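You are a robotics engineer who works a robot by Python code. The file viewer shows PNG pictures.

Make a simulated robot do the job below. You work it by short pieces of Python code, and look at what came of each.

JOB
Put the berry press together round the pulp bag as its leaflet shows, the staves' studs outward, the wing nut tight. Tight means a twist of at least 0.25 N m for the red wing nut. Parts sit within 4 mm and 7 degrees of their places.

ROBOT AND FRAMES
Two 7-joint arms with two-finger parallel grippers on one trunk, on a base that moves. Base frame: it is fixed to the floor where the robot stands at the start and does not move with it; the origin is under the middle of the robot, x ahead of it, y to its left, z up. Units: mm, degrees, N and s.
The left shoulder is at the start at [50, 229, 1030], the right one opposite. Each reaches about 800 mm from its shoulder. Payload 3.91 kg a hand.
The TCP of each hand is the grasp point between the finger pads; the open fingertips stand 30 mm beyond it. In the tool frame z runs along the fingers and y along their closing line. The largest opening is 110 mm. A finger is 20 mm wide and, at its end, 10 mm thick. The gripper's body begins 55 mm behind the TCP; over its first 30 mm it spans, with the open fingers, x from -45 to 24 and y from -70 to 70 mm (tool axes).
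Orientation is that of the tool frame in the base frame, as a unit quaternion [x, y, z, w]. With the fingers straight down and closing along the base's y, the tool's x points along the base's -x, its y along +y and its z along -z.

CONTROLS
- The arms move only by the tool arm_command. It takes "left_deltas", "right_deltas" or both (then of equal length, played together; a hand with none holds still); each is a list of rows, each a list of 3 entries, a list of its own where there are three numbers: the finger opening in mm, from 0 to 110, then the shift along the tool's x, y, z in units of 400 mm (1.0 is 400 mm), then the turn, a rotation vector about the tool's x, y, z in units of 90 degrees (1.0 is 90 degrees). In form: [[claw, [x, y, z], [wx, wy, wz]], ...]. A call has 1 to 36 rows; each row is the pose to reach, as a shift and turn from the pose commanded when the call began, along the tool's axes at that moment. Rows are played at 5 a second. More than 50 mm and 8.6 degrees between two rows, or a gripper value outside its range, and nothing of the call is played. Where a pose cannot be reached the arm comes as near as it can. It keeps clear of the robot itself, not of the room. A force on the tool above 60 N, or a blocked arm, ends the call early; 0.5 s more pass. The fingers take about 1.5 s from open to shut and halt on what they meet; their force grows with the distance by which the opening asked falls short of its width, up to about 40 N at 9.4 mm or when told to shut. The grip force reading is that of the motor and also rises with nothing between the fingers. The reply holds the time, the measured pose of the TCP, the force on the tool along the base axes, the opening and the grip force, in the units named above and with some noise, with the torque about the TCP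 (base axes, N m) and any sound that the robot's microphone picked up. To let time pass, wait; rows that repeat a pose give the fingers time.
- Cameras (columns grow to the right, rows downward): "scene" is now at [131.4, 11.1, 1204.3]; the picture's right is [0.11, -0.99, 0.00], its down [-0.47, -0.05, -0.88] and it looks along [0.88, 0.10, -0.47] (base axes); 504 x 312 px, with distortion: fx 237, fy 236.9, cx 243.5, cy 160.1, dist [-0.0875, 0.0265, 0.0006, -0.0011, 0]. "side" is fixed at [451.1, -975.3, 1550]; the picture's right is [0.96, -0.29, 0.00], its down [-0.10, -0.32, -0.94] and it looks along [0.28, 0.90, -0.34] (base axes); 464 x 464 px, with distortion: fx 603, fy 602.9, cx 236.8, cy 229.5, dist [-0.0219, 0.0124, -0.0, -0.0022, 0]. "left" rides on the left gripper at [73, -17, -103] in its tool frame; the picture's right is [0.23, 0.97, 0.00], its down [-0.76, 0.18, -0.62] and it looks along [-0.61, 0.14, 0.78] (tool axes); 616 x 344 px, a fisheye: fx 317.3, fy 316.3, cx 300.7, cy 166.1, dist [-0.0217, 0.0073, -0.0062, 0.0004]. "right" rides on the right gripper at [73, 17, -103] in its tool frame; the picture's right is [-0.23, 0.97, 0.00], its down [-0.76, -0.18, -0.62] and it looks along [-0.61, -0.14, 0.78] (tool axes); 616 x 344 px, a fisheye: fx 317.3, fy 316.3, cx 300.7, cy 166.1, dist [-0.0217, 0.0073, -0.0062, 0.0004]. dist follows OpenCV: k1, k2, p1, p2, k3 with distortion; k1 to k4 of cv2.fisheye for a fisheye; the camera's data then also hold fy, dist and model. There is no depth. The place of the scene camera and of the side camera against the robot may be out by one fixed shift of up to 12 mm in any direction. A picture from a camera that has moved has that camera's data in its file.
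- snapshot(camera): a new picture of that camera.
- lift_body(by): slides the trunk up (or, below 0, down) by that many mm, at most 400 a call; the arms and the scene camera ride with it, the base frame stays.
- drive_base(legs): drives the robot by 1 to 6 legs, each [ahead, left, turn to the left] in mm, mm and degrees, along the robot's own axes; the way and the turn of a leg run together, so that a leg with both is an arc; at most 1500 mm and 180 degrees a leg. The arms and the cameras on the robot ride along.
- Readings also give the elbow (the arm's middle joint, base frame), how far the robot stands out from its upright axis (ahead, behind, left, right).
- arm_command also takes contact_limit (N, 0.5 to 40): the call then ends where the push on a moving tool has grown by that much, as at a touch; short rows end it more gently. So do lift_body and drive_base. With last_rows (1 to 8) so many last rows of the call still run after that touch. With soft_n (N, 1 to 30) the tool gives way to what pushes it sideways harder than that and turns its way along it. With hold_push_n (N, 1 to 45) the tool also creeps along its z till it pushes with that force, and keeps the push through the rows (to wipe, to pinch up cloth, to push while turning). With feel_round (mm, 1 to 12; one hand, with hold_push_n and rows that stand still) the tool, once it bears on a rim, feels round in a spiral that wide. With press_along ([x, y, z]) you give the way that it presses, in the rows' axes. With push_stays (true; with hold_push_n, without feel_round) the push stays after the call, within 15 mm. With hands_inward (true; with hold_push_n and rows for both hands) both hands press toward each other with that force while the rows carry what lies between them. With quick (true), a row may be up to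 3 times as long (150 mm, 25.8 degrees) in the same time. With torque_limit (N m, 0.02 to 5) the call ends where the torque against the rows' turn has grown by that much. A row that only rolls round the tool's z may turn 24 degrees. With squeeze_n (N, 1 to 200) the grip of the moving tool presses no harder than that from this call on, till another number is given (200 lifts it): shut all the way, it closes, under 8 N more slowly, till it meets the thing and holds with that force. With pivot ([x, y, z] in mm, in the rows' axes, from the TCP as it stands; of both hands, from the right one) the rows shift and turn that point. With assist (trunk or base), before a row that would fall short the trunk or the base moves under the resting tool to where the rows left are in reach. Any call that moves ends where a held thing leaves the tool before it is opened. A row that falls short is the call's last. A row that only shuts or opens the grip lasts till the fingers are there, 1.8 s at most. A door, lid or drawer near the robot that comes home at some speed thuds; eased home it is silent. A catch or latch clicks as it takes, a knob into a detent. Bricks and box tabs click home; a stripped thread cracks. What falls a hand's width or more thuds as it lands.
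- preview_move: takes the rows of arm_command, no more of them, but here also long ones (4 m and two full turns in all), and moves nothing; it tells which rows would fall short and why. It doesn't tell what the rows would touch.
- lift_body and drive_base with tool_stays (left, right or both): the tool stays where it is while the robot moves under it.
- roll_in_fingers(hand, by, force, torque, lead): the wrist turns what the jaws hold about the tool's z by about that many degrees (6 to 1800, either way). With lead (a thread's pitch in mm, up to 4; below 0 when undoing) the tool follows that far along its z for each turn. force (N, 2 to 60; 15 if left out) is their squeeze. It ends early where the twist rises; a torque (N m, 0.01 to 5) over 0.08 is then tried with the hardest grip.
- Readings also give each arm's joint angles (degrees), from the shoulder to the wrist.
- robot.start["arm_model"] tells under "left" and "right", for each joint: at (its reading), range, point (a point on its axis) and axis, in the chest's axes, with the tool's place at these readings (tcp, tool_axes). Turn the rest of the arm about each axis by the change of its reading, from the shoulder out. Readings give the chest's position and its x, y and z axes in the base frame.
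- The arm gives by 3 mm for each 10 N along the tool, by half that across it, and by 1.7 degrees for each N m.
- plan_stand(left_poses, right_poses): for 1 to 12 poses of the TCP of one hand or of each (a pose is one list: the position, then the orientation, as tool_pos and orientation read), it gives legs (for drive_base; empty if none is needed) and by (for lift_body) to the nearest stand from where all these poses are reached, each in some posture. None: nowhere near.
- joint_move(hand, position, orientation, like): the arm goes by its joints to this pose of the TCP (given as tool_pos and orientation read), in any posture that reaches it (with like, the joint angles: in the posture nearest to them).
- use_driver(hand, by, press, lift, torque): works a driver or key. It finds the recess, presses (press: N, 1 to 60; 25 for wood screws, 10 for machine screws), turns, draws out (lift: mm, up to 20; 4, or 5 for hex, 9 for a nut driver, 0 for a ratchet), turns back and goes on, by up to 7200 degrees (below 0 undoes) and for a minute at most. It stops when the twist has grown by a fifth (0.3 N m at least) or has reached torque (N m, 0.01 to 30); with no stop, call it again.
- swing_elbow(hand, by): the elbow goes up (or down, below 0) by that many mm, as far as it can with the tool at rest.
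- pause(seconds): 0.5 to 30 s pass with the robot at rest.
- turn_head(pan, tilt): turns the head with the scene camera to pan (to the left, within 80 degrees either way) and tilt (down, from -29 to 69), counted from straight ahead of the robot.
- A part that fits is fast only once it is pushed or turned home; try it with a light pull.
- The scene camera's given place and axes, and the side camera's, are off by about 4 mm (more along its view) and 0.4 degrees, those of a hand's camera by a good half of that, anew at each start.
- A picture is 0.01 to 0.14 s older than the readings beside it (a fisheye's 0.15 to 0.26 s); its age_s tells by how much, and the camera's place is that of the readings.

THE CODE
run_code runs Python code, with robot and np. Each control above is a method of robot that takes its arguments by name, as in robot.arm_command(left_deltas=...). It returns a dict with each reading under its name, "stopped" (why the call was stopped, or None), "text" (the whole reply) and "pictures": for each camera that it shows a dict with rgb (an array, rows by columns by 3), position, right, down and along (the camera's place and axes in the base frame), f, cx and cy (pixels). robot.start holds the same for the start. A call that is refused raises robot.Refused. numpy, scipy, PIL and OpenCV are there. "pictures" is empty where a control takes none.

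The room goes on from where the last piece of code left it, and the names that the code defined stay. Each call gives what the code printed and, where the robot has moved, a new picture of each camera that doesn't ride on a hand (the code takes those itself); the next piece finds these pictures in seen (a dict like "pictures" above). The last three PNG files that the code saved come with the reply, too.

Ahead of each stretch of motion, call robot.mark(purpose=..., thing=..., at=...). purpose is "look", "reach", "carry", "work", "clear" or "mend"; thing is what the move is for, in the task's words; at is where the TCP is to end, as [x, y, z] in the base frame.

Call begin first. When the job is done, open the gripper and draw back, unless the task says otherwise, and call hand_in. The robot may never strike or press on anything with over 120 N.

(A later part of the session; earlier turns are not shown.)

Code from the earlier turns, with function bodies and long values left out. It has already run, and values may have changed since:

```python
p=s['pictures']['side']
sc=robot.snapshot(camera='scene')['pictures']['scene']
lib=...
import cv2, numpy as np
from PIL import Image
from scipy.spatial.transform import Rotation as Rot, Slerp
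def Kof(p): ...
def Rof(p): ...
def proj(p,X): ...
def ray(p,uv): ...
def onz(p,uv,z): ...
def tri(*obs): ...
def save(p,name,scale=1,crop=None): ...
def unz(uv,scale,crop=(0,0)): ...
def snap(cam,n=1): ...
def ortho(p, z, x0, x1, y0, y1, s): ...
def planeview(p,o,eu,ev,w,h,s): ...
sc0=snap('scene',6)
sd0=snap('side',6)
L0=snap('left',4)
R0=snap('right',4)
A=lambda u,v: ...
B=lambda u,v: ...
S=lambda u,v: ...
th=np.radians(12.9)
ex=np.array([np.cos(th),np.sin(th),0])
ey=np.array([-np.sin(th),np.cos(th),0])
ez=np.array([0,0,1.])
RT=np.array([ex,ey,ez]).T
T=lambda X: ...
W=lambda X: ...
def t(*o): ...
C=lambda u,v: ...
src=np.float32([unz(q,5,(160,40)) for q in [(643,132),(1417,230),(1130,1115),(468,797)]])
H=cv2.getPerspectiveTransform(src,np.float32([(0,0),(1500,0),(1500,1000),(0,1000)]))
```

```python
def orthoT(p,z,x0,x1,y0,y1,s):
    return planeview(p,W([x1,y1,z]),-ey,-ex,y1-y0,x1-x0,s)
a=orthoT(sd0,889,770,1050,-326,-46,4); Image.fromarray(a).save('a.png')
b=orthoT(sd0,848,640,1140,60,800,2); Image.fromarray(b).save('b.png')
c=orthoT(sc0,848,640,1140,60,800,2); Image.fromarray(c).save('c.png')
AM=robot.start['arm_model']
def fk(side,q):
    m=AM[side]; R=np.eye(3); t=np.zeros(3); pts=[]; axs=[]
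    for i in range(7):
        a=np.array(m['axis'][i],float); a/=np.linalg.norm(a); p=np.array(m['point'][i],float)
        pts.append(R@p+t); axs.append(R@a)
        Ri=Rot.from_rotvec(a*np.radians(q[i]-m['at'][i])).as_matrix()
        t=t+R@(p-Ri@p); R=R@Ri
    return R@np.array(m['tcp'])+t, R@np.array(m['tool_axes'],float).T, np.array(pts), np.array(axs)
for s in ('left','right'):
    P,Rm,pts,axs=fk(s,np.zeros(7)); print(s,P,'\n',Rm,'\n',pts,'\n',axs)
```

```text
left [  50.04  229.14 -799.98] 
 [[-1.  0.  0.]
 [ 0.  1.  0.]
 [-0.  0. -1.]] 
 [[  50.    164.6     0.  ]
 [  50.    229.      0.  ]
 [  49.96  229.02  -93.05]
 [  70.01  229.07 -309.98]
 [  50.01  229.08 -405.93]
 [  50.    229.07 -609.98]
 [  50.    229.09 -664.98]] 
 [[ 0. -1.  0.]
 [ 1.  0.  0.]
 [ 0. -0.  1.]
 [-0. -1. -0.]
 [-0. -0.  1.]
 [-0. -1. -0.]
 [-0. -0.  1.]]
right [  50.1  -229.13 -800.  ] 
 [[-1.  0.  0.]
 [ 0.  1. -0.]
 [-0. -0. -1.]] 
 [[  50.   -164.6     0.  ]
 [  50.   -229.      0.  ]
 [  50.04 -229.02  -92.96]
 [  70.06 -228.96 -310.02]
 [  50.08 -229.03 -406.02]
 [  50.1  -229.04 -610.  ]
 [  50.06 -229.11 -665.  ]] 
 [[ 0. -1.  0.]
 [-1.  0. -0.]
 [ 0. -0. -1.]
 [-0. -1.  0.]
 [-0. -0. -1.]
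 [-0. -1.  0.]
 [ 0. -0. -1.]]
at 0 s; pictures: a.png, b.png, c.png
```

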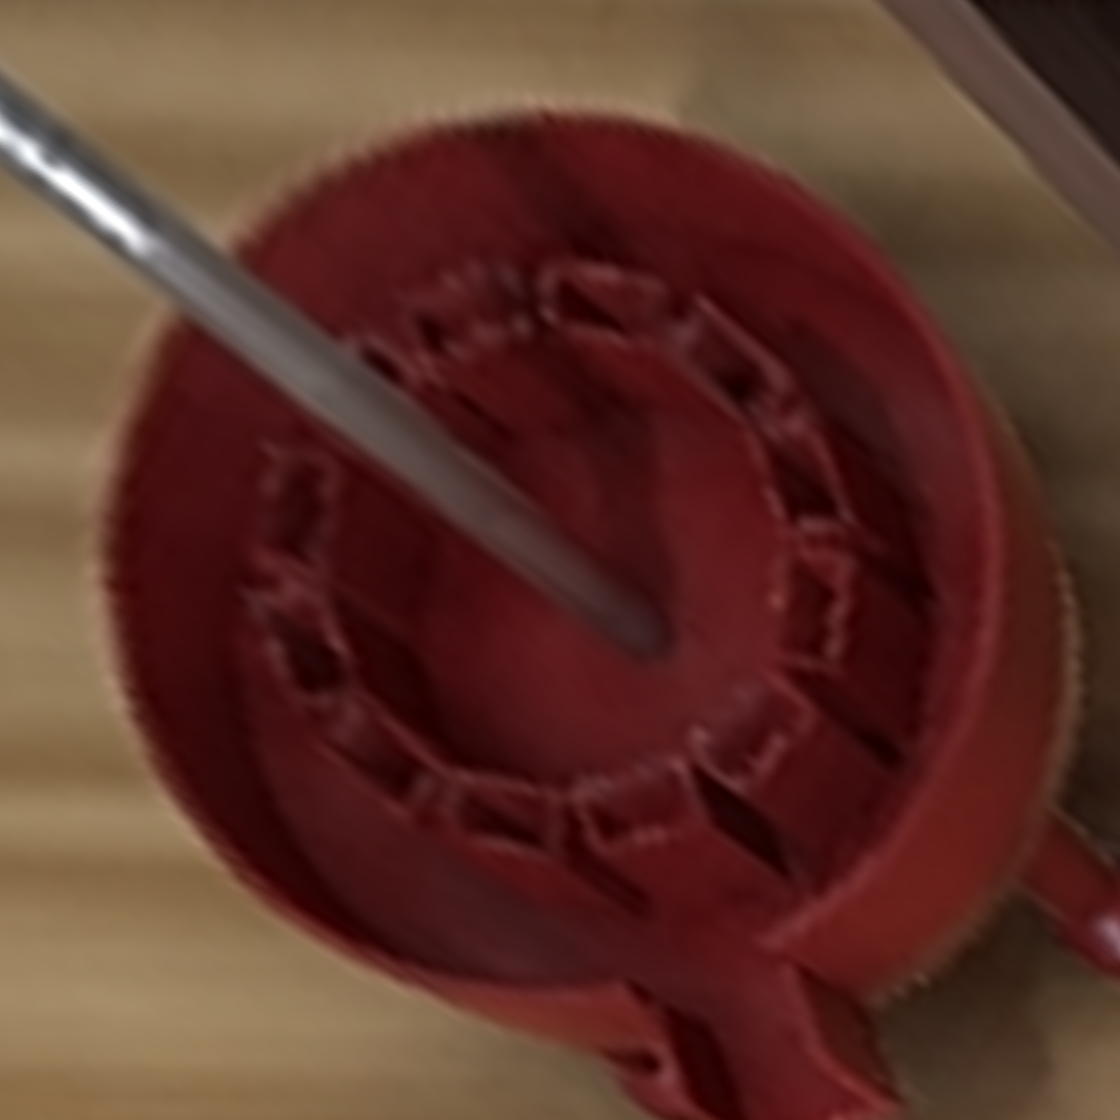

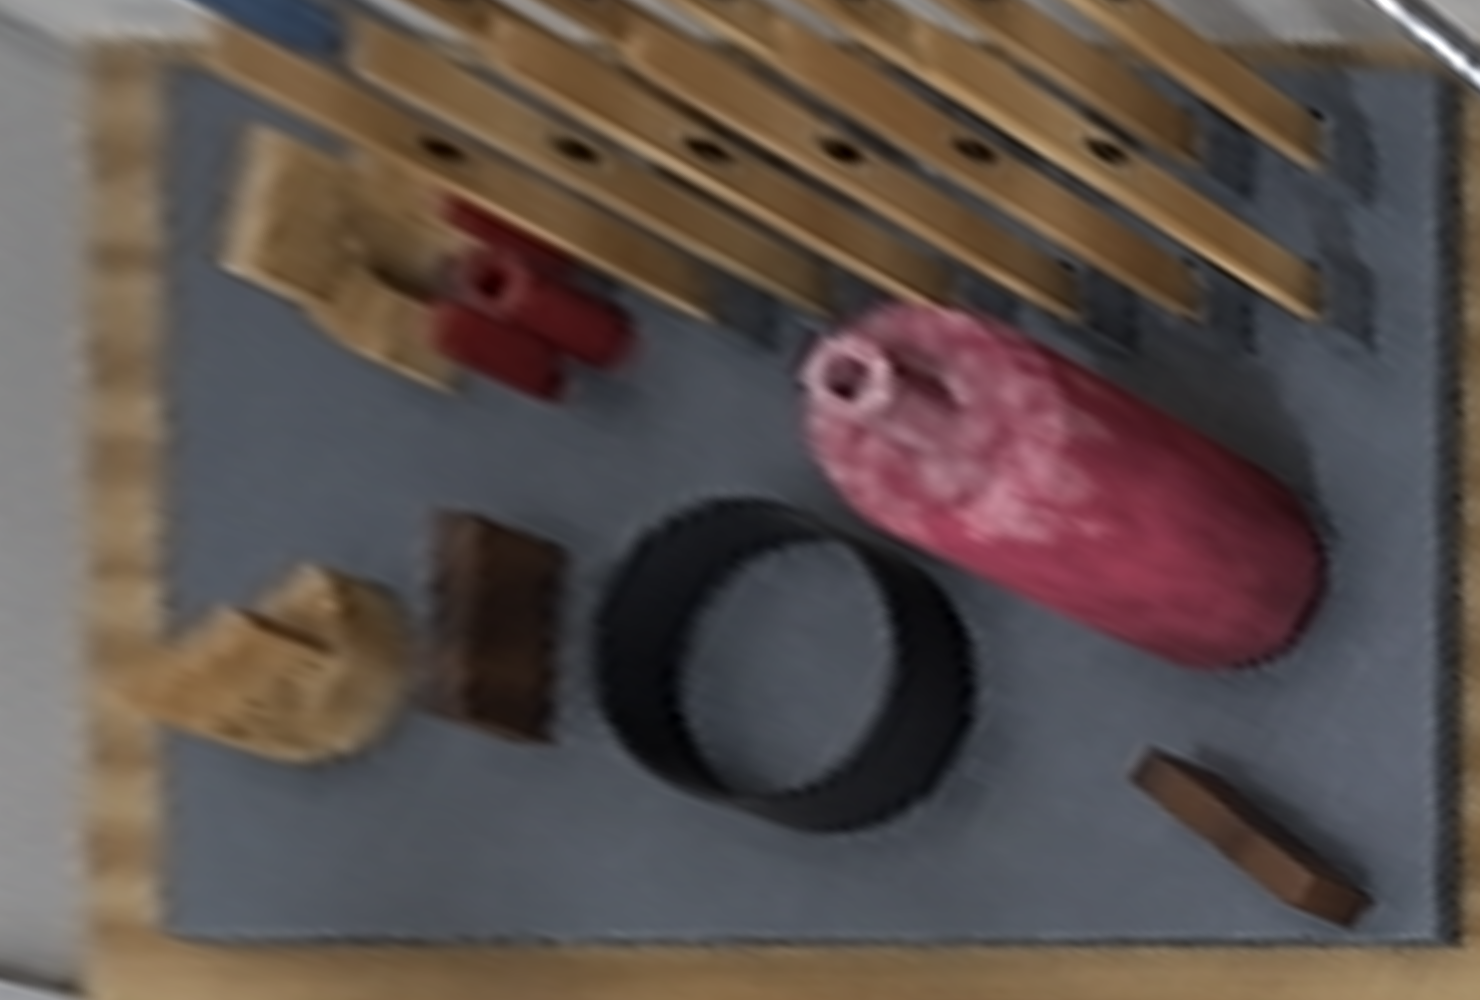

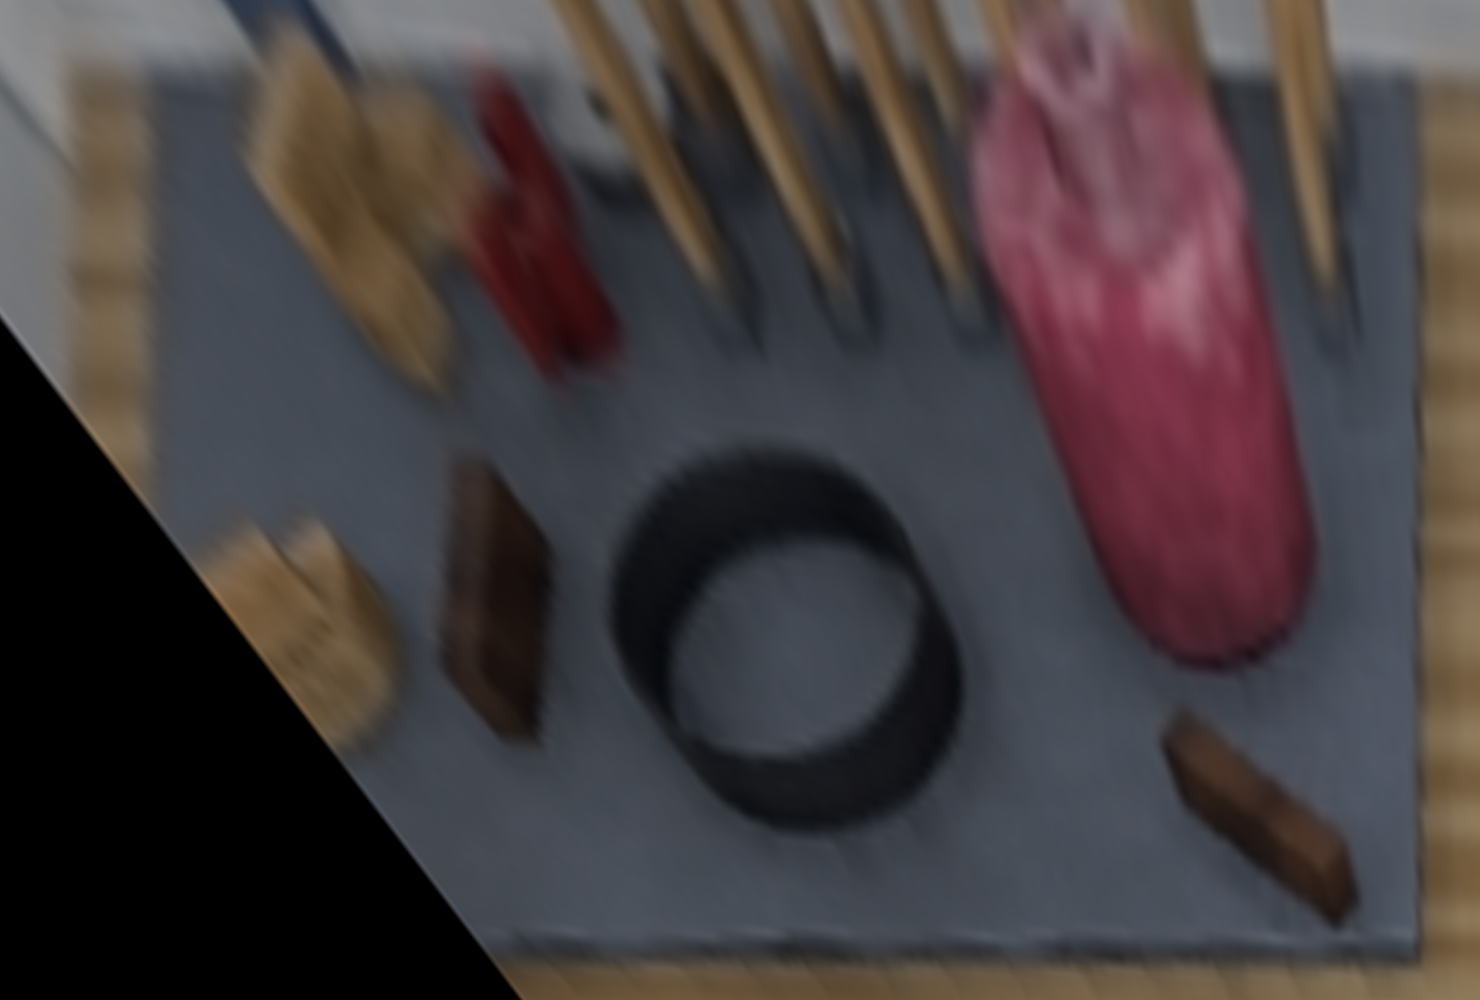

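```python
lib2=r'''
import warnings; warnings.filterwarnings('ignore')
LIM=np.array([[-66,170],[-23,147],[-147,147],[2,144],[-164,164],[-115,115],[-172,172]],float)
R_t0=np.diag([-1.,1,-1])
_q4=np.radians(np.linspace(8,150,600))
def _w(q): return np.stack([20+(-20*np.cos(q)+300*np.sin(q)),0*q,-310+(-20*np.sin(q)-300*np.cos(q))],-1)
_d=np.linalg.norm(_w(_q4),axis=1)
def ik_all(side,P,R,psis=np.radians(np.arange(-180,180,5.))):
    # P,R in chest frame. returns q (n,7), elbow (n,3), psi
    sg=1 if side=='left' else -1
    S=np.array([50,229*sg,0.]); w=P-190*R[:,2]-S; d=np.linalg.norm(w)
    if d>_d[0] or d<_d[-1]: return None
    q4=np.interp(-d,-_d,_q4); wl=_w(np.array(q4)); u=w/d; ul=wl/d
    nl=np.array([0,1.,0]); ml=np.cross(nl,ul)
    n0=np.cross([0,0,1.],u); n0/=np.linalg.norm(n0)
    n=Rot.from_rotvec(np.outer(psis*sg,u)).apply(n0); m=np.cross(n,u)
    R03=np.stack([np.tile(u,(len(psis),1)),n,m],2)@np.stack([ul,nl,ml],1).T
    e=Rot.from_matrix(R03).as_euler('YXZ',degrees=True)
    e2=np.stack([e[:,0]+180,180-e[:,1],e[:,2]+180],1)
    R47=(R03@Rot.from_rotvec([0,-q4,0]).as_matrix()).transpose(0,2,1)@R@R_t0.T
    f=Rot.from_matrix(R47).as_euler('ZYZ',degrees=True); f2=np.stack([f[:,0]+180,-f[:,1],f[:,2]+180],1)
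    el=S+R03@np.array([20,0,-310.])
    Q=[]
    for a in (e,e2):
        for b in (f,f2):
            Q.append(np.stack([-a[:,0],sg*a[:,1],sg*a[:,2],np.full(len(a),np.degrees(q4)),sg*b[:,0],-b[:,1],sg*b[:,2]],1))
    Q=(np.concatenate(Q)+180)%360-180
    return Q,np.tile(el,(4,1)),np.tile(np.degrees(psis),4)
def marg(Q): return np.minimum(Q-LIM[:,0],LIM[:,1]-Q).min(-1)
def Rz(a): return Rot.from_euler('z',a,degrees=True).as_matrix()
def Rtool(az,tilt):
    # hand leans toward azimuth az by tilt; camera (tool +x) on the lean side
    return Rz(az-180)@Rot.from_euler('y',-tilt,degrees=True).as_matrix()@R_t0
def best(side,stand,P,R,branch=None):
    # stand=(x,y,heading,chest z), same frame as P,R
    Rc=Rz(stand[2]); r=ik_all(side,Rc.T@(np.array(P,float)-[stand[0],stand[1],stand[3]]),Rc.T@R)
    if r is None: return -99,None,None
    Q,el,ps=r; m=marg(Q); sg=1 if side=='left' else -1
    m=np.where(el[:,1]*sg>170,m,-90)
    if branch: m=np.where(Q[:,5]*branch>0,m,-90)
    i=np.argmax(m); return m[i],Q[i],Rc@el[i]+[stand[0],stand[1],stand[3]]
'''
open('lib2.py','w').write(lib2); exec(lib2)
for s in ('left','right'):
    m=AM[s]; Q,el,ps=ik_all(s,np.array(m['tcp']),np.array(m['tool_axes']).T)
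    i=np.argmin(np.abs(Q-m['at']).max(1)); print(Q[i],m['at'],ps[i])
def poses(cx,cy,tn=27,tf=50):
    out=[]
    for y in (130,278,425):
        R=Rtool(180,tn); out.append(('n%d'%y,np.array([982,y,943])-18*R[:,2],R))
        R=Rtool(180,tf); out.append(('f%d'%y,np.array([1057,y,943])-18*R[:,2],R))
    for k in range(12):
        ph=19+30*k; tl=tn if 40<ph<205 else tf
        R=Rtool(ph-90,tl); out.append(('s%d'%ph,np.array([cx+66*np.cos(np.radians(ph)),cy+66*np.sin(np.radians(ph)),985])-18*R[:,2],R))
    return out
import itertools
res=[]
for side in ('right','left'):
  for hd in (-30,-15,0,15,30):
    for y in range(-150,560,70):
      for z in (1100,1200,1280):
        st=(330,y,hd,z); ms=[best(side,st,P,R)[0] for n,P,R in poses(790,-40)]
        res.append((sum(m>3 for m in ms),min(ms),side,st,np.round(ms).astype(int)))
res.sort(key=lambda r:(-r[0],-r[1]))
print([n for n,P,R in poses(790,-40)])
for r in res[:15]: print(r)
```

```text
[ 131.99   46.56  -87.36   98.99  126.66 -116.17   61.97] [133.77, 46.58, -89.72, 98.98, 127.34, -115.17, 61.14] 90.0
[ 113.44   25.73  -72.03   90.01  -66.3   116.55 -106.58] [115.0, 26.16, -74.23, 90.01, -65.14, 115.16, -107.28] 85.0
['n130', 'f130', 'n278', 'f278', 'n425', 'f425', 's19', 's49', 's79', 's109', 's139', 's169', 's199', 's229', 's259', 's289', 's319', 's349']
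(np.int64(18), np.float64(9.842012721490278), 'right', (330, 340, 15, 1280), array([57, 67, 51, 55, 33, 28, 23, 30, 26, 23, 19, 22, 15, 10, 20, 37, 48, 44]))
(np.int64(18), np.float64(9.187301809192775), 'right', (330, 410, 30, 1200), array([43, 49, 40, 46, 43, 49,  9, 33, 36, 35, 27, 17, 15, 10, 26, 31, 30, 27]))
(np.int64(18), np.float64(9.00673284597508), 'left', (330, -80, -15, 1280), array([57, 67, 66, 67, 53, 40,  9, 24, 29, 36, 34, 22, 15, 10, 19, 20, 18, 14]))
(np.int64(18), np.float64(8.971461242546468), 'right', (330, 410, 30, 1280), array([49, 57, 46, 54, 48, 53,  9, 40, 39, 38, 31, 21, 19, 17, 32, 37, 42, 29]))
(np.int64(18), np.float64(7.094159445206742), 'right', (330, 340, 30, 1280), array([46, 54, 49, 57, 47, 52, 26, 43, 40, 38, 25, 14, 10,  7, 19, 37, 35, 45]))
(np.int64(18), np.float64(6.692116064679908), 'left', (330, -10, -30, 1280), array([46, 54, 49, 57, 51, 65,  9, 25, 30, 39, 25, 14,  9,  7, 19, 18, 17, 13]))
(np.int64(18), np.float64(5.14704735939938), 'right', (330, 410, 15, 1200), array([54, 60, 49, 59, 45, 46,  5, 23, 28, 27, 30, 23, 18, 11, 24, 38, 43, 27]))
(np.int64(18), np.float64(3.1264688879714697), 'left', (330, 60, -30, 1280), array([49, 57, 46, 54, 53, 63,  3, 26, 31, 43, 31, 21, 18, 16, 23, 21, 16, 10]))
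(np.int64(17), np.float64(2.2013893423905984), 'right', (330, 410, 30, 1100), array([42, 44, 36, 41, 37, 43,  2, 25, 32, 33, 28, 19, 16,  7, 24, 24, 20, 21]))
(np.int64(17), np.float64(1.9986774009187798), 'right', (330, 340, 15, 1200), array([52, 59, 46, 56, 36, 33, 19, 24, 20, 22, 26, 18, 11,  2, 13, 31, 41, 42]))
(np.int64(17), np.float64(1.6518624261350396), 'left', (330, -80, -15, 1200), array([52, 59, 59, 66, 60, 52,  6, 20, 25, 33, 31, 18, 11,  2, 12, 22, 19, 13]))
(np.int64(17), np.float64(1.154616695313507), 'left', (330, 60, -30, 1200), array([43, 49, 40, 46, 47, 57,  1, 22, 28, 38, 27, 17, 14,  9, 25, 20, 15,  9]))
(np.int64(17), np.float64(0.24237139156230114), 'right', (330, 270, 30, 1280), array([46, 54, 48, 54, 45, 41, 38, 44, 35, 33, 23, 11,  4,  0,  9, 25, 33, 42]))
(np.int64(17), np.float64(0.0025334926938285207), 'left', (330, -80, -30, 1280), array([46, 54, 53, 63, 48, 50, 12, 25, 29, 35, 23, 11,  4,  0,  8, 18, 15, 14]))
(np.int64(17), np.float64(-0.05637354276245787), 'right', (330, 410, 15, 1100), array([44, 56, 41, 53, 41, 48,  0, 19, 23, 21, 21, 24, 20,  8, 22, 33, 41, 24]))
at 0 s; pictures: none, as the robot has not moved
```

```python
robot.mark(purpose='look',thing='the floor between the robot and the bench')
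r=robot.turn_head(pan=0,tilt=66)
print(r['text'])
h=snap('scene',3); save(h,'a.png',3)
print({k:v for k,v in h.items() if k!='rgb'})
```

```text
time: 1.4
left_tool_pos: [357.9, 216.1, 1136.5]
left_orientation: [0.0, 1.0, 0.0, -0.001]
left_force: [0.4, 0.1, 0.5]
left_moment: [0.01, -0.02, 0.0]
left_finger_gap: 109.8
left_grip_force: 0.1
left_joint angles: [133.8, 46.6, -89.7, 99.0, 127.3, -115.2, 61.1]
left_elbow: [215.0, 438.9, 1188.4]
right_tool_pos: [404.1, -97.6, 1102.5]
right_orientation: [0.0, 1.0, 0.0, -0.001]
right_force: [-0.8, 0.6, 0.0]
right_moment: [0.04, 0.0, -0.02]
right_finger_gap: 110.1
right_grip_force: 0.0
right_joint angles: [115.0, 26.2, -74.2, 90.0, -65.1, 115.2, -107.3]
right_elbow: [310.6, -346.0, 1156.2]
trunk travel left (down, up): [-250.0, 253.0]
robot x, y, heading: [0.3, 1.5, -0.0]
stands out: [450.0, 295.0, 503.0, 416.0]
chest position: [-0.0, 0.7, 1030.9]
chest axes: [[1.0, 0.0, 0.0], [0.0, 1.0, 0.0], [0.0, 0.0, 1.0]]
head pan, tilt: [0.0, 66.0]
{'position': array([  94.1,   -0.1, 1147.1]), 'right': array([-0., -1.,  0.]), 'down': array([-0.91,  0.  , -0.41]), 'along': array([ 0.41, -0.  , -0.91]), 'f': 237.0, 'cx': 243.5, 'cy': 160.1, 'fy': 236.9, 'dist': array([-0.09,  0.03,  0.  , -0.  ,  0.  ]), 'model': 'radial', 'age_s': 0.021}
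at 1 s; pictures: scene, side, a.png
```

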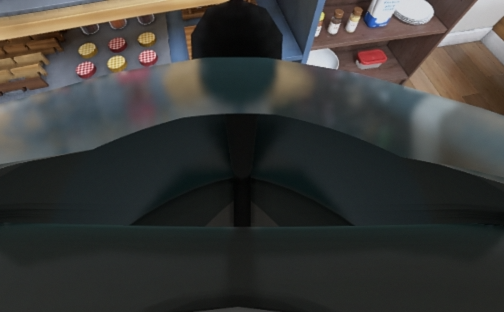

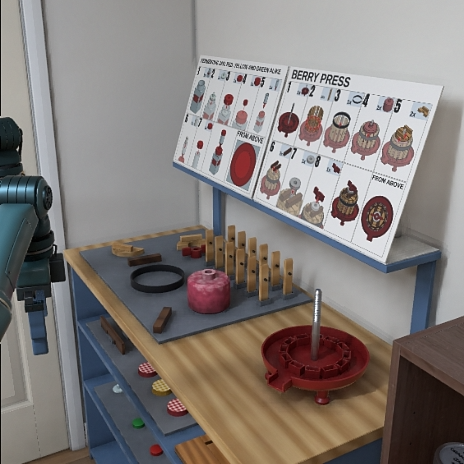

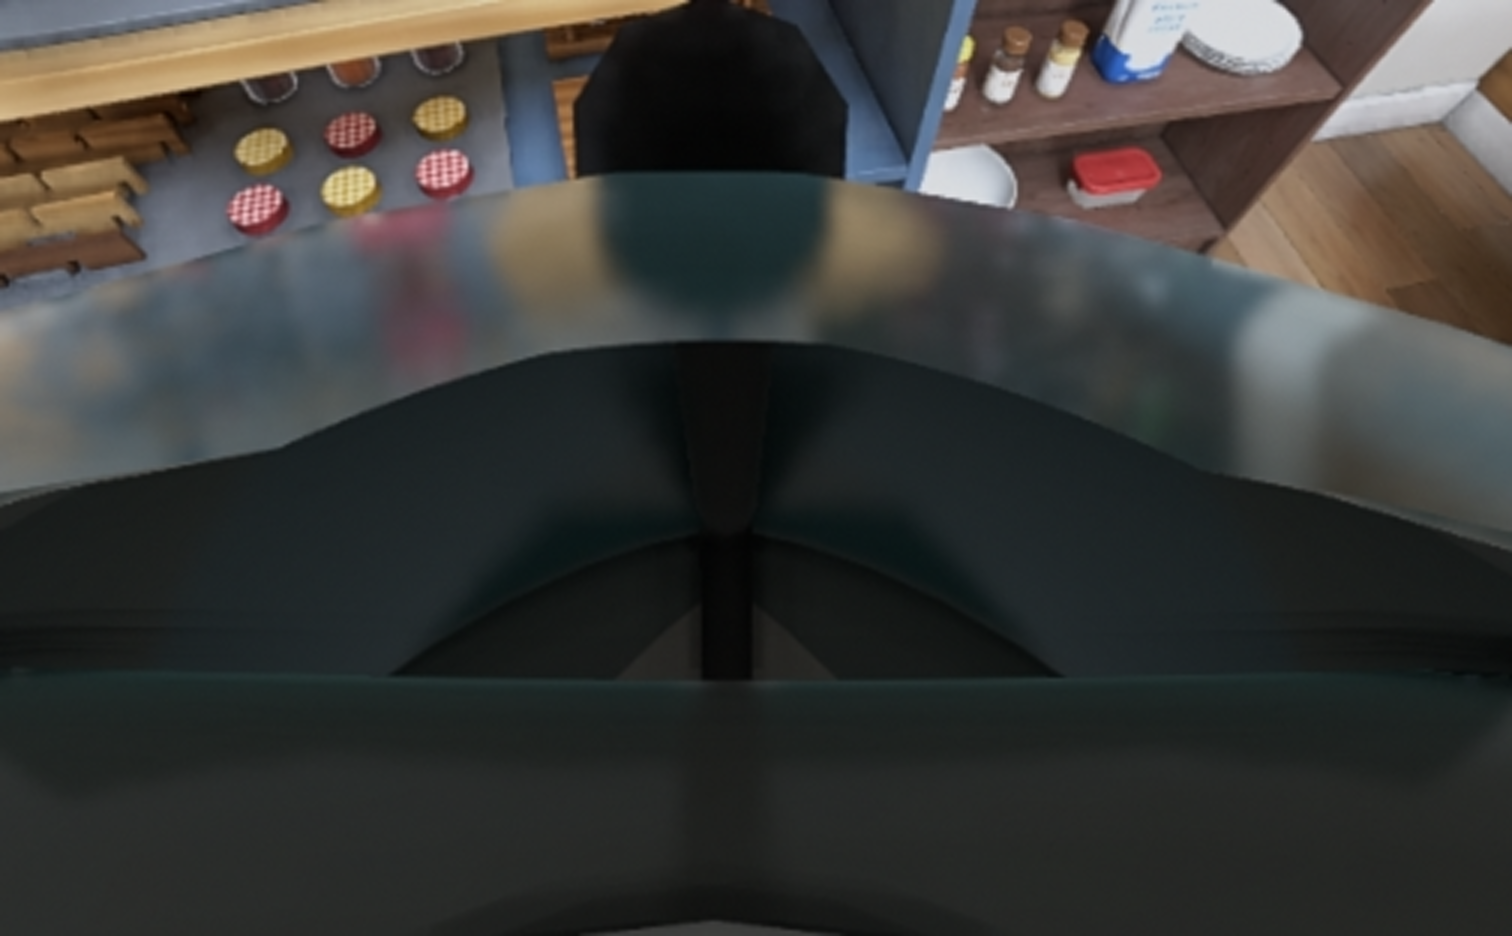

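```python
def pose7(PT,RTt): return list(map(float,W(PT)))+list(map(float,Rot.from_matrix(RT@RTt).as_quat()))
for x in (800,900,950,980,1000,1050):
    try:
        r=robot.plan_stand(left_poses=[pose7([x,229,880],Rtool(180,0))])
        print(x,r['text'])
    except Exception as e: print(x,e)
print(r.keys())
```

```text
800 legs: [[225.0, 0.0, 0.0]]
by: 0.0
900 legs: [[300.0, 150.0, 0.0]]
by: 0.0
950 legs: [[300.0, 150.0, 0.0], [0.0, 0.0, -15.0]]
by: 0.0
980 legs: [[300.0, 75.0, 0.0], [0.0, 0.0, -30.0]]
by: 0.0
1000 legs: [[300.0, 150.0, 0.0], [0.0, 0.0, -30.0]]
by: 0.0
1050 legs: [[300.0, 225.0, 0.0], [0.0, 0.0, -60.0]]
by: 0.0
dict_keys(['stopped', 'text', 'legs', 'by', 'pictures'])
at 1 s; pictures: scene, side
```

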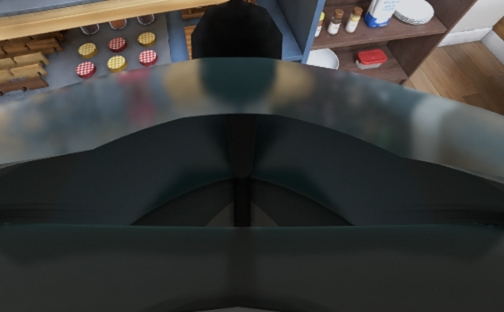

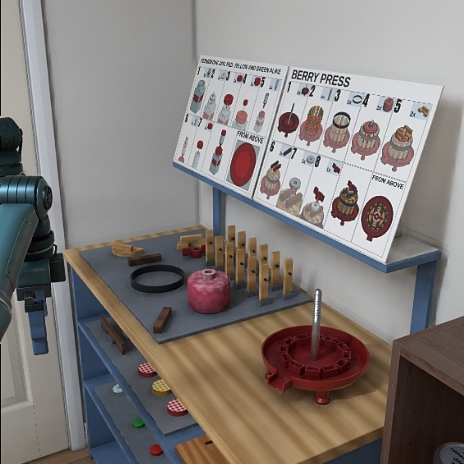

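```python
for P in ([1050,-300,880],[1100,0,900],[1100,400,900],[1050,600,880],[1200,229,1000],[800,1000,1000]):
    try:
        r=robot.plan_stand(left_poses=[pose7(P,Rtool(180,0))])
        print(P,r['legs'],r['by'], T(list(r['legs'][0][:2])+[0]) if r['legs'] else None)
    except Exception as e: print(P,e)
def poses2(cx,cy,phs,tn=30,tf=50):
    out=[]
    for y in (130,425):
        R=Rtool(180,tn); out.append(('n%d'%y,np.array([982,y,950])-18*R[:,2],R))
        R=Rtool(180,tf); out.append(('f%d'%y,np.array([1057,y,950])-18*R[:,2],R))
    for ph in phs:
        for tl in (tn,tf):
            R=Rtool(ph-90,tl); out.append(('s%d/%d'%(ph,tl),np.array([cx+66*np.cos(np.radians(ph)),cy+66*np.sin(np.radians(ph)),985])-18*R[:,2],R))
    return out
for c in ((909,-186),(820,-60)):
  ps=poses2(*c,(139,169,199,229,259,289,319)); print(c,[n for n,P,R in ps])
  for st in [(325,y,0,z) for y in (-140,-100,-60,0) for z in (1100,1200)]:
    print(st,np.array([int(best('left',st,P,R)[0]) for n,P,R in ps]))
```

```text
[1050, -300, 880] [[375.0, -150.0, 0.0], [0.0, 0.0, -60.0]] 0.0 [ 332.05 -229.93    0.  ]
[1100, 0, 900] [[300.0, 150.0, 0.0], [0.0, 0.0, -60.0]] 0.0 [325.92  79.24   0.  ]
[1100, 400, 900] [[300.0, 225.0, 0.0], [0.0, 0.0, -30.0]] 0.0 [342.66 152.35   0.  ]
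[1050, 600, 880] [[225.0, 525.0, 0.0], [0.0, 0.0, -60.0]] 0.0 [336.53 461.52   0.  ]
[1200, 229, 1000] None None None
[800, 1000, 1000] [[225.0, 525.0, 0.0]] 100.0 [336.53 461.52   0.  ]
(909, -186) ['n130', 'f130', 'n425', 'f425', 's139/30', 's139/50', 's169/30', 's169/50', 's199/30', 's199/50', 's229/30', 's229/50', 's259/30', 's259/50', 's289/30', 's289/50', 's319/30', 's319/50']
(325, -140, 0, 1100) [ 49  61  21 -99  27  16  40  47  39  49  31  40  18  24 -90 -90 -99 -99]
(325, -140, 0, 1200) [ 55  58  15 -99  30  19  40  46  39  49  31  39  19  23 -90 -90 -99 -99]
(325, -100, 0, 1100) [ 48  57  39  26  22  13  33  41  32  43  23  32 -90  16 -99 -90 -99 -99]
(325, -100, 0, 1200) [ 53  55  37 -99  23 -99  33  40  32  42  24  32 -90  16 -99 -90 -99 -99]
(325, -60, 0, 1100) [ 46  52  50  41 -90 -99  26  34  25  36  16  25 -90 -90 -99 -99 -99 -99]
(325, -60, 0, 1200) [ 52  50  48  33 -90 -99  26  34  25  35  16  25 -90 -90 -99 -99 -99 -99]
(325, 0, 0, 1100) [ 46  44  51  53 -99 -99 -90  24 -90  25 -90 -90 -99 -90 -99 -99 -99 -99]
(325, 0, 0, 1200) [ 47  42  59  47 -99 -99 -90  23 -90  25 -90 -90 -99 -90 -99 -99 -99 -99]
(820, -60) ['n130', 'f130', 'n425', 'f425', 's139/30', 's139/50', 's169/30', 's169/50', 's199/30', 's199/50', 's229/30', 's229/50', 's259/30', 's259/50', 's289/30', 's289/50', 's319/30', 's319/50']
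(325, -140, 0, 1100) [ 49  61  21 -99  32  28  39  41  29  22  27  14  35  22  32  28  23  16]
(325, -140, 0, 1200) [ 55  58  15 -99  37  32  38  43  28  24  26  16  34  24  32  27  24  16]
(325, -100, 0, 1100) [ 48  57  39  26  34  31  41  41  31  23  31  17  37  27  27  22  18 -90]
(325, -100, 0, 1200) [ 53  55  37 -99  39  36  40  43  30  25  30  20  37  29  27  22  19 -90]
(325, -60, 0, 1100) [ 46  52  50  41  37  34  43  42  34  25  36  22  31  32  20  17 -90 -90]
(325, -60, 0, 1200) [ 52  50  48  33  41  38  42  44  33  27  35  24  31  32  20  17 -90 -90]
(325, 0, 0, 1100) [ 46  44  51  53  39  36  46  45  41  30  32  30  20  22 -90 -90 -90 -90]
(325, 0, 0, 1200) [ 47  42  59  47  41  40  46  47  40  32  32  32  20  22 -90 -90 -90 -90]
at 1 s; pictures: scene, side
```

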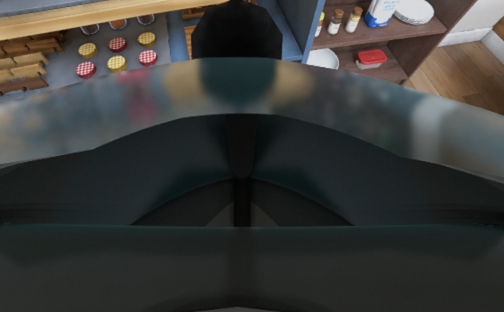

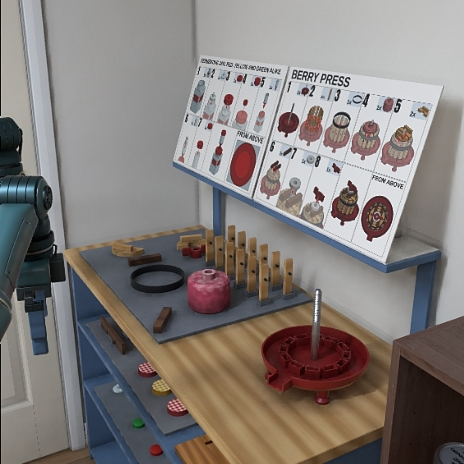

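```python
def allposes(cx,cy,phs):
    out=[]
    for y in (130,425):
        R=Rtool(180,30); out.append(('n%d'%y,np.array([982,y,950])-18*R[:,2],R))
        R=Rtool(180,50); out.append(('f%d'%y,np.array([1057,y,950])-18*R[:,2],R))
    for ph in phs:
        for tl in (30,50):
            R=Rtool(ph-90,tl); out.append(('s%d/%d'%(ph,tl),np.array([cx+66*np.cos(np.radians(ph)),cy+66*np.sin(np.radians(ph)),985])-18*R[:,2],R))
    out+= [('rodA',[cx,cy,1020],Rtool(90,0)),('rodM',[cx,cy,1020],Rtool(180,0)),('rodB',[cx,cy,1020],Rtool(270,0)),('bagHi',[cx,cy,1160],Rtool(180,0)),('bag',[860,192,950],Rtool(180,0)),
           ('pl1',[790,660,885],Rtool(220,0)),('pl2',[1010,610,885],Rtool(220,30)),('wash',[1055,495,870],Rtool(180,40)),('blk1',[700,170,875],Rtool(220,0)),('hoop',[735,395,875],Rtool(90,0))]
    return out
ps=allposes(909,-186,(139,169,199,229,259,289,319)); print([n for n,P,R in ps])
for hd in (-20,-35,-50):
  for y in (-100,-50,0,50):
    st=(335,y,hd,1130)
    print(st,np.array([int(best('left',st,P,R)[0]) for n,P,R in ps]))
```

```text
['n130', 'f130', 'n425', 'f425', 's139/30', 's139/50', 's169/30', 's169/50', 's199/30', 's199/50', 's229/30', 's229/50', 's259/30', 's259/50', 's289/30', 's289/50', 's319/30', 's319/50', 'rodA', 'rodM', 'rodB', 'bagHi', 'bag', 'pl1', 'pl2', 'wash', 'blk1', 'hoop']
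(335, -100, -20, 1130) [ 42  48  54  58  37  37  48  45  40  30  43  30  39  37  28  24  16 -90  30  30  30  18  39 -99 -99 -99   6  40]
(335, -50, -20, 1130) [ 42  48  54  69  39  39  51  50  47  36  43  38  31  32  18  17 -99 -99  29  29  29  14  31 -99 -99  30   4  32]
(335, 0, -20, 1130) [ 42  49  53  64  39  39  49  56  44  43  34  41  21  24 -90 -90 -99 -99  18  18  18 -99  28  43  29  48   4  25]
(335, 50, -20, 1130) [ 41  50  52  58  35  38  40  49  35  45  24  31 -90 -90 -99 -99 -99 -99 -99 -99 -99 -99  32  43  48  59   6  19]
(335, -100, -35, 1130) [ 32  38  48  49  37  38  33  32  26  17  29  16  34  29  29  21  21  14  28  28  28  18  32 -99 -99 -99   1  41]
(335, -50, -35, 1130) [ 31  36  47  48  38  42  38  35  32  22  36  23  36  31  28  23  21  14  30  30  30  18  29 -99 -99  38  -2  31]
(335, 0, -35, 1130) [ 31  36  46  47  41  44  44  40  40  28  44  32  37  32  29  24  17 -99  30  30  30  18  27  43  38  53  -4  22]
(335, 50, -35, 1130) [ 33  38  42  48  42  45  50  46  49  36  44  42  34  33  20  17 -99 -99  28  28  28  12  27  46  51  51  -3  15]
(335, -100, -50, 1130) [ 27  32  40  46  36  43  22  22  14   6  16   4  26  15  23  15  18  11  28  28  28  17  30 -99 -99 -99   1  47]
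(335, -50, -50, 1130) [ 24  29  44  46  39  44  26  24  19  10  22  10  32  24  23  18  19  12  25  25  25  15  25 -99 -99  30  -4  36]
(335, 0, -50, 1130) [ 23  28  45  48  38  44  31  27  26  15  31  18  31  26  26  18  18  11  28  28  28  17  21  19  30  43 -99  26]
(335, 50, -50, 1130) [ 23  28  45  47  42  46  37  32  33  22  40  27  33  27  25  21  18  11  29  29  29  18  19  36  46  42 -99  17]
at 1 s; pictures: none, as the robot has not moved
```

```python
lib3=r'''
from scipy.interpolate import PchipInterpolator
last=dict(robot.start)
def upd(r):
    for k,v in r.items():
        if k!='pictures': last[k]=v
    return r
def meas(side):
    return T(last[side+'_tool_pos']), RT.T@Rot.from_quat(last[side+'_orientation']).as_matrix()
def stand():
    c=T(last['chest position']); return (c[0],c[1],last['robot x, y, heading'][2]-np.degrees(th),c[2])
def aztilt(R):
    z=R[:,2]; tl=np.degrees(np.arccos(-z[2])); y=R[:,1]
    return round(float((np.degrees(np.arctan2(y[1],y[0]))+90)%360),1), round(float(tl),1), round(float(np.degrees(np.arcsin(y[2]))),1)
def rep(side,r=None):
    P,R=meas(side)
    print(side,'t',last['time'],'P',P.round(1),'az,tilt,roll',aztilt(R),'F',T(last[side+'_force']).round(1),'M',T(last[side+'_moment']).round(2),'gap',last[side+'_finger_gap'],'gf',last[side+'_grip_force'],'q',np.round(last[side+'_joint angles']).astype(int),'elb',T(last[side+'_elbow']).round(0),'cz',last['chest position'][2],'stop',last['stopped'])
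    if r is not None:
        extra=[l for l in r['text'].split('\n') if not l.startswith(('time','left_','right_','trunk travel','robot x','stands out','chest','head pan'))]
        if extra: print('   ',extra)
def mark(purpose,thing,at=None):
    if at is None: robot.mark(purpose=purpose,thing=thing)
    else: robot.mark(purpose=purpose,thing=thing,at=[float(round(v,1)) for v in W(at)])
def camT(p):
    q=dict(p)
    for k in ('position','right','down','along'): q[k]=T(p[k])
    return q
def shot(cam,n=2):
    p=camT(snap(cam,n)); p['tool']=meas(cam) if cam in('left','right') else None; return p
def top(p,z,x0,x1,y0,y1,s): return planeview(p,[x1,y1,z],[0,-1,0],[-1,0,0],y1-y0,x1-x0,s)
'''
open('lib3.py','w').write(lib3); exec(lib3)
sc0T,sd0T,L0T,R0T=[camT(p) for p in (sc0,sd0,L0,R0)]
d=W([333,-10,0])[:2]-np.array([0.3,1.5]); dth=np.radians(12.9-30)
leg=(Rz(-np.degrees(dth)/2)[:2,:2]@d)*(dth/2)/np.sin(dth/2); print(leg)
mark('reach','the berry press base and staves on the bench')
upd(robot.turn_head(pan=25,tilt=20))
r=upd(robot.drive_base(legs=[[float(leg[0]),float(leg[1]),float(np.degrees(dth))]])); print(r['text'])
print(stand())
r=upd(robot.lift_body(by=90)); rep('left',r); rep('right'); print(stand())
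sc1=shot('scene',4); save(sc1,'a.png',3)
```

```text
[314.69 111.35]
time: 5.4
left_tool_pos: [721.7, 163.2, 1135.8]
left_orientation: [0.15, 0.989, 0.0, 0.0]
left_force: [-0.3, 0.3, 0.6]
left_moment: [0.05, 0.03, 0.07]
left_finger_gap: 109.8
left_grip_force: 0.1
left_joint angles: [133.8, 46.6, -89.7, 99.0, 127.3, -115.2, 61.1]
left_elbow: [654.0, 424.1, 1188.4]
right_tool_pos: [674.4, -149.2, 1102.2]
right_orientation: [0.15, 0.989, 0.001, -0.001]
right_force: [0.1, 0.0, 0.2]
right_moment: [0.02, 0.01, 0.01]
right_finger_gap: 110.1
right_grip_force: 0.0
right_joint angles: [115.0, 26.2, -74.2, 90.0, -65.1, 115.2, -107.3]
right_elbow: [508.3, -360.3, 1156.2]
trunk travel left (down, up): [-250.0, 253.0]
robot x, y, heading: [317.3, 64.0, -17.2]
stands out: [450.0, 295.0, 502.0, 416.0]
chest position: [317.1, 65.4, 1029.7]
chest axes: [[0.9554, -0.2954, -0.0003], [0.2954, 0.9554, -0.0001], [0.0003, 0.0, 1.0]]
head pan, tilt: [25.0, 20.0]
(np.float64(323.6973322651527), np.float64(-7.043229686966775), np.float64(-30.1), np.float64(1029.7))
left t 7.0 P [ 740.4   -1.4 1224.7] az,tilt,roll (150.0, 0.0, 0.0) F [0.5 0.5 0. ] M [-0.02  0.03  0.01] gap 109.8 gf 0.0 q [ 134   47  -90   99  127 -115   61] elb [ 733.  264. 1283.] cz 1119.5 stop None
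right t 7.0 P [ 625.3 -295.6 1189.9] az,tilt,roll (149.9, 0.2, 0.1) F [-0.3  0.8 -0.6] M [ 0.01 -0.01  0.01] gap 110.1 gf 0.1 q [ 115   26  -74   90  -65  115 -107] elb [ 413. -465. 1248.] cz 1119.5 stop None
(np.float64(322.20689259669314), np.float64(-7.7277657303437595), np.float64(-30.1), np.float64(1119.5))
at 7 s; pictures: scene, side, a.png
```

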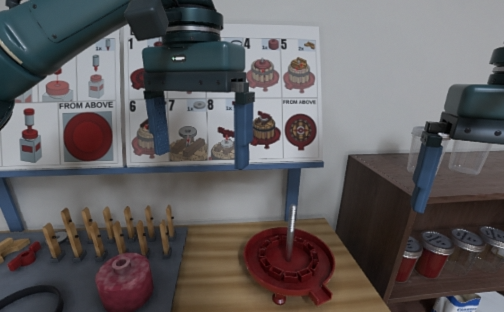

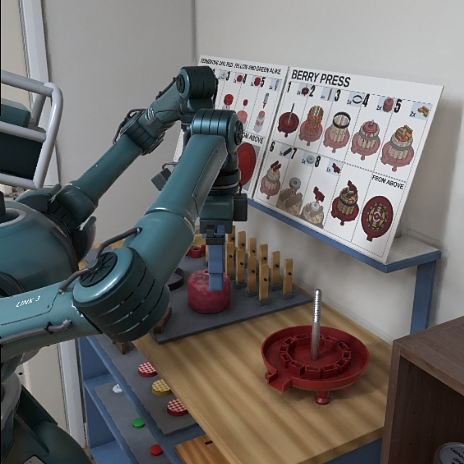

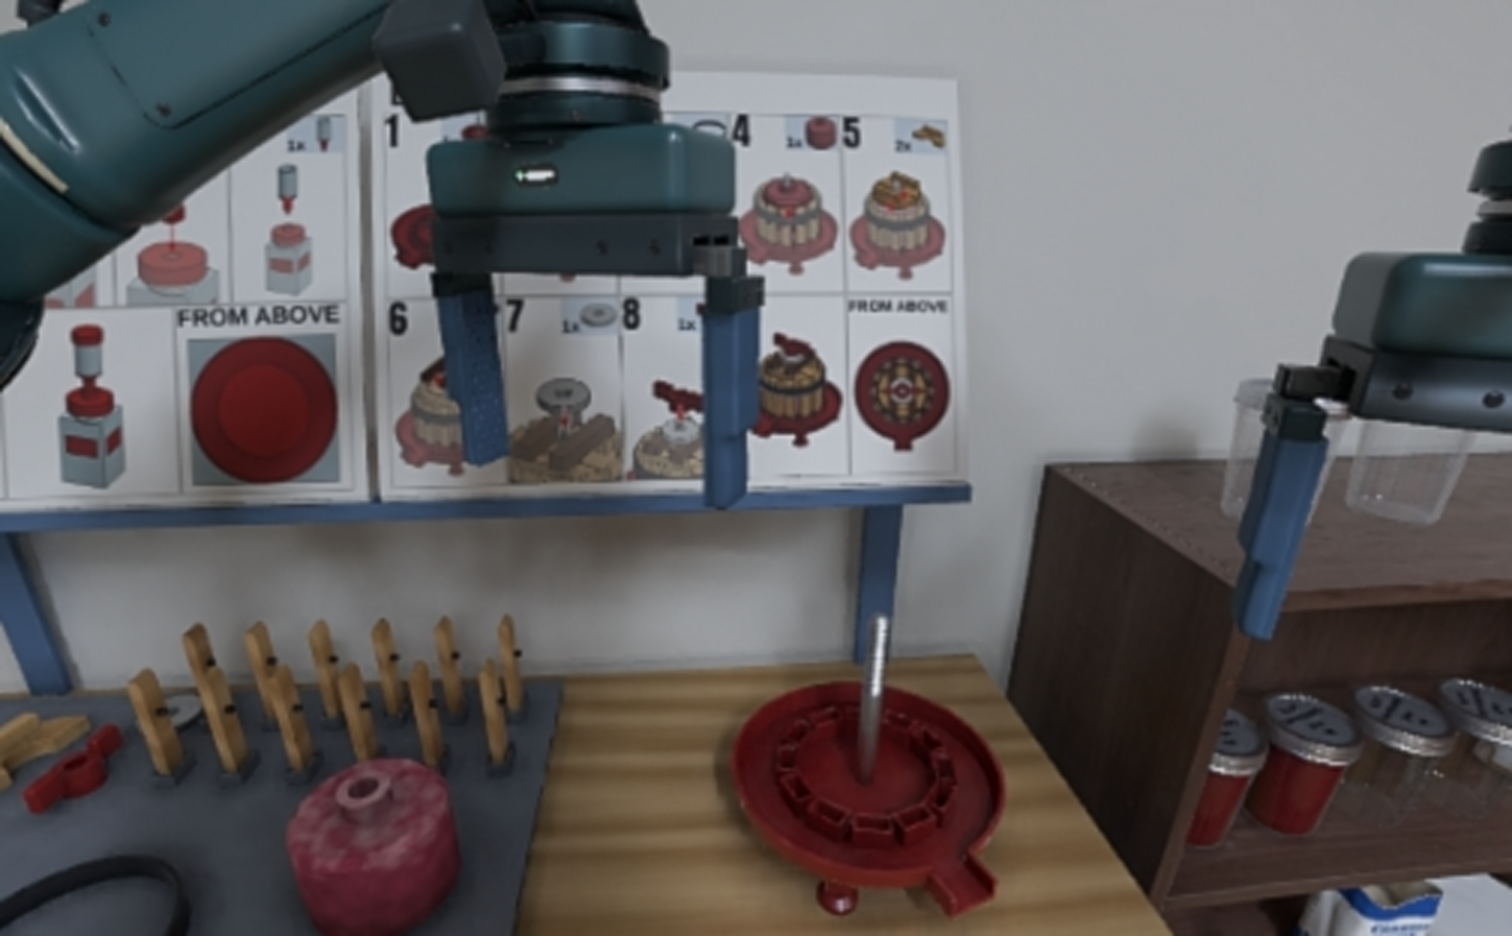

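```python
sc1=shot('scene',8); sd1=shot('side',8); L1=shot('left',4); R1=shot('right',4)
def sheet(ims,name,cols=None):
    cols=cols or len(ims); rows=[ims[i:i+cols] for i in range(0,len(ims),cols)]
    rr=[]
    for row in rows:
        H=max(i.shape[0] for i in row); rr.append(np.concatenate([np.pad(i,((0,H-i.shape[0]),(0,4),(0,0))) for i in row],1))
    Wd=max(i.shape[1] for i in rr); Image.fromarray(np.concatenate([np.pad(i,((0,4),(0,Wd-i.shape[1]),(0,0))) for i in rr],0)).save(name)
def zoom(p,s,crop=None,gain=1.0):
    im=p['rgb']
    if crop: im=im[max(crop[1],0):crop[3],max(crop[0],0):crop[2]]
    im=np.clip(im.astype(np.float32)*gain,0,255).astype(np.uint8)
    return cv2.resize(np.ascontiguousarray(im),None,fx=s,fy=s,interpolation=cv2.INTER_CUBIC)
save(sc1,'a.png',8,(0,195,190,285))
sheet([zoom(sc1,10,(240,30,325,160),1.3),zoom(sd1,12,(240,235,305,315))],'b.png')
sheet([zoom(L1,2),zoom(R1,2)],'c.png',1)
```

```text
at 7 s; pictures: a.png, b.png, c.png
```

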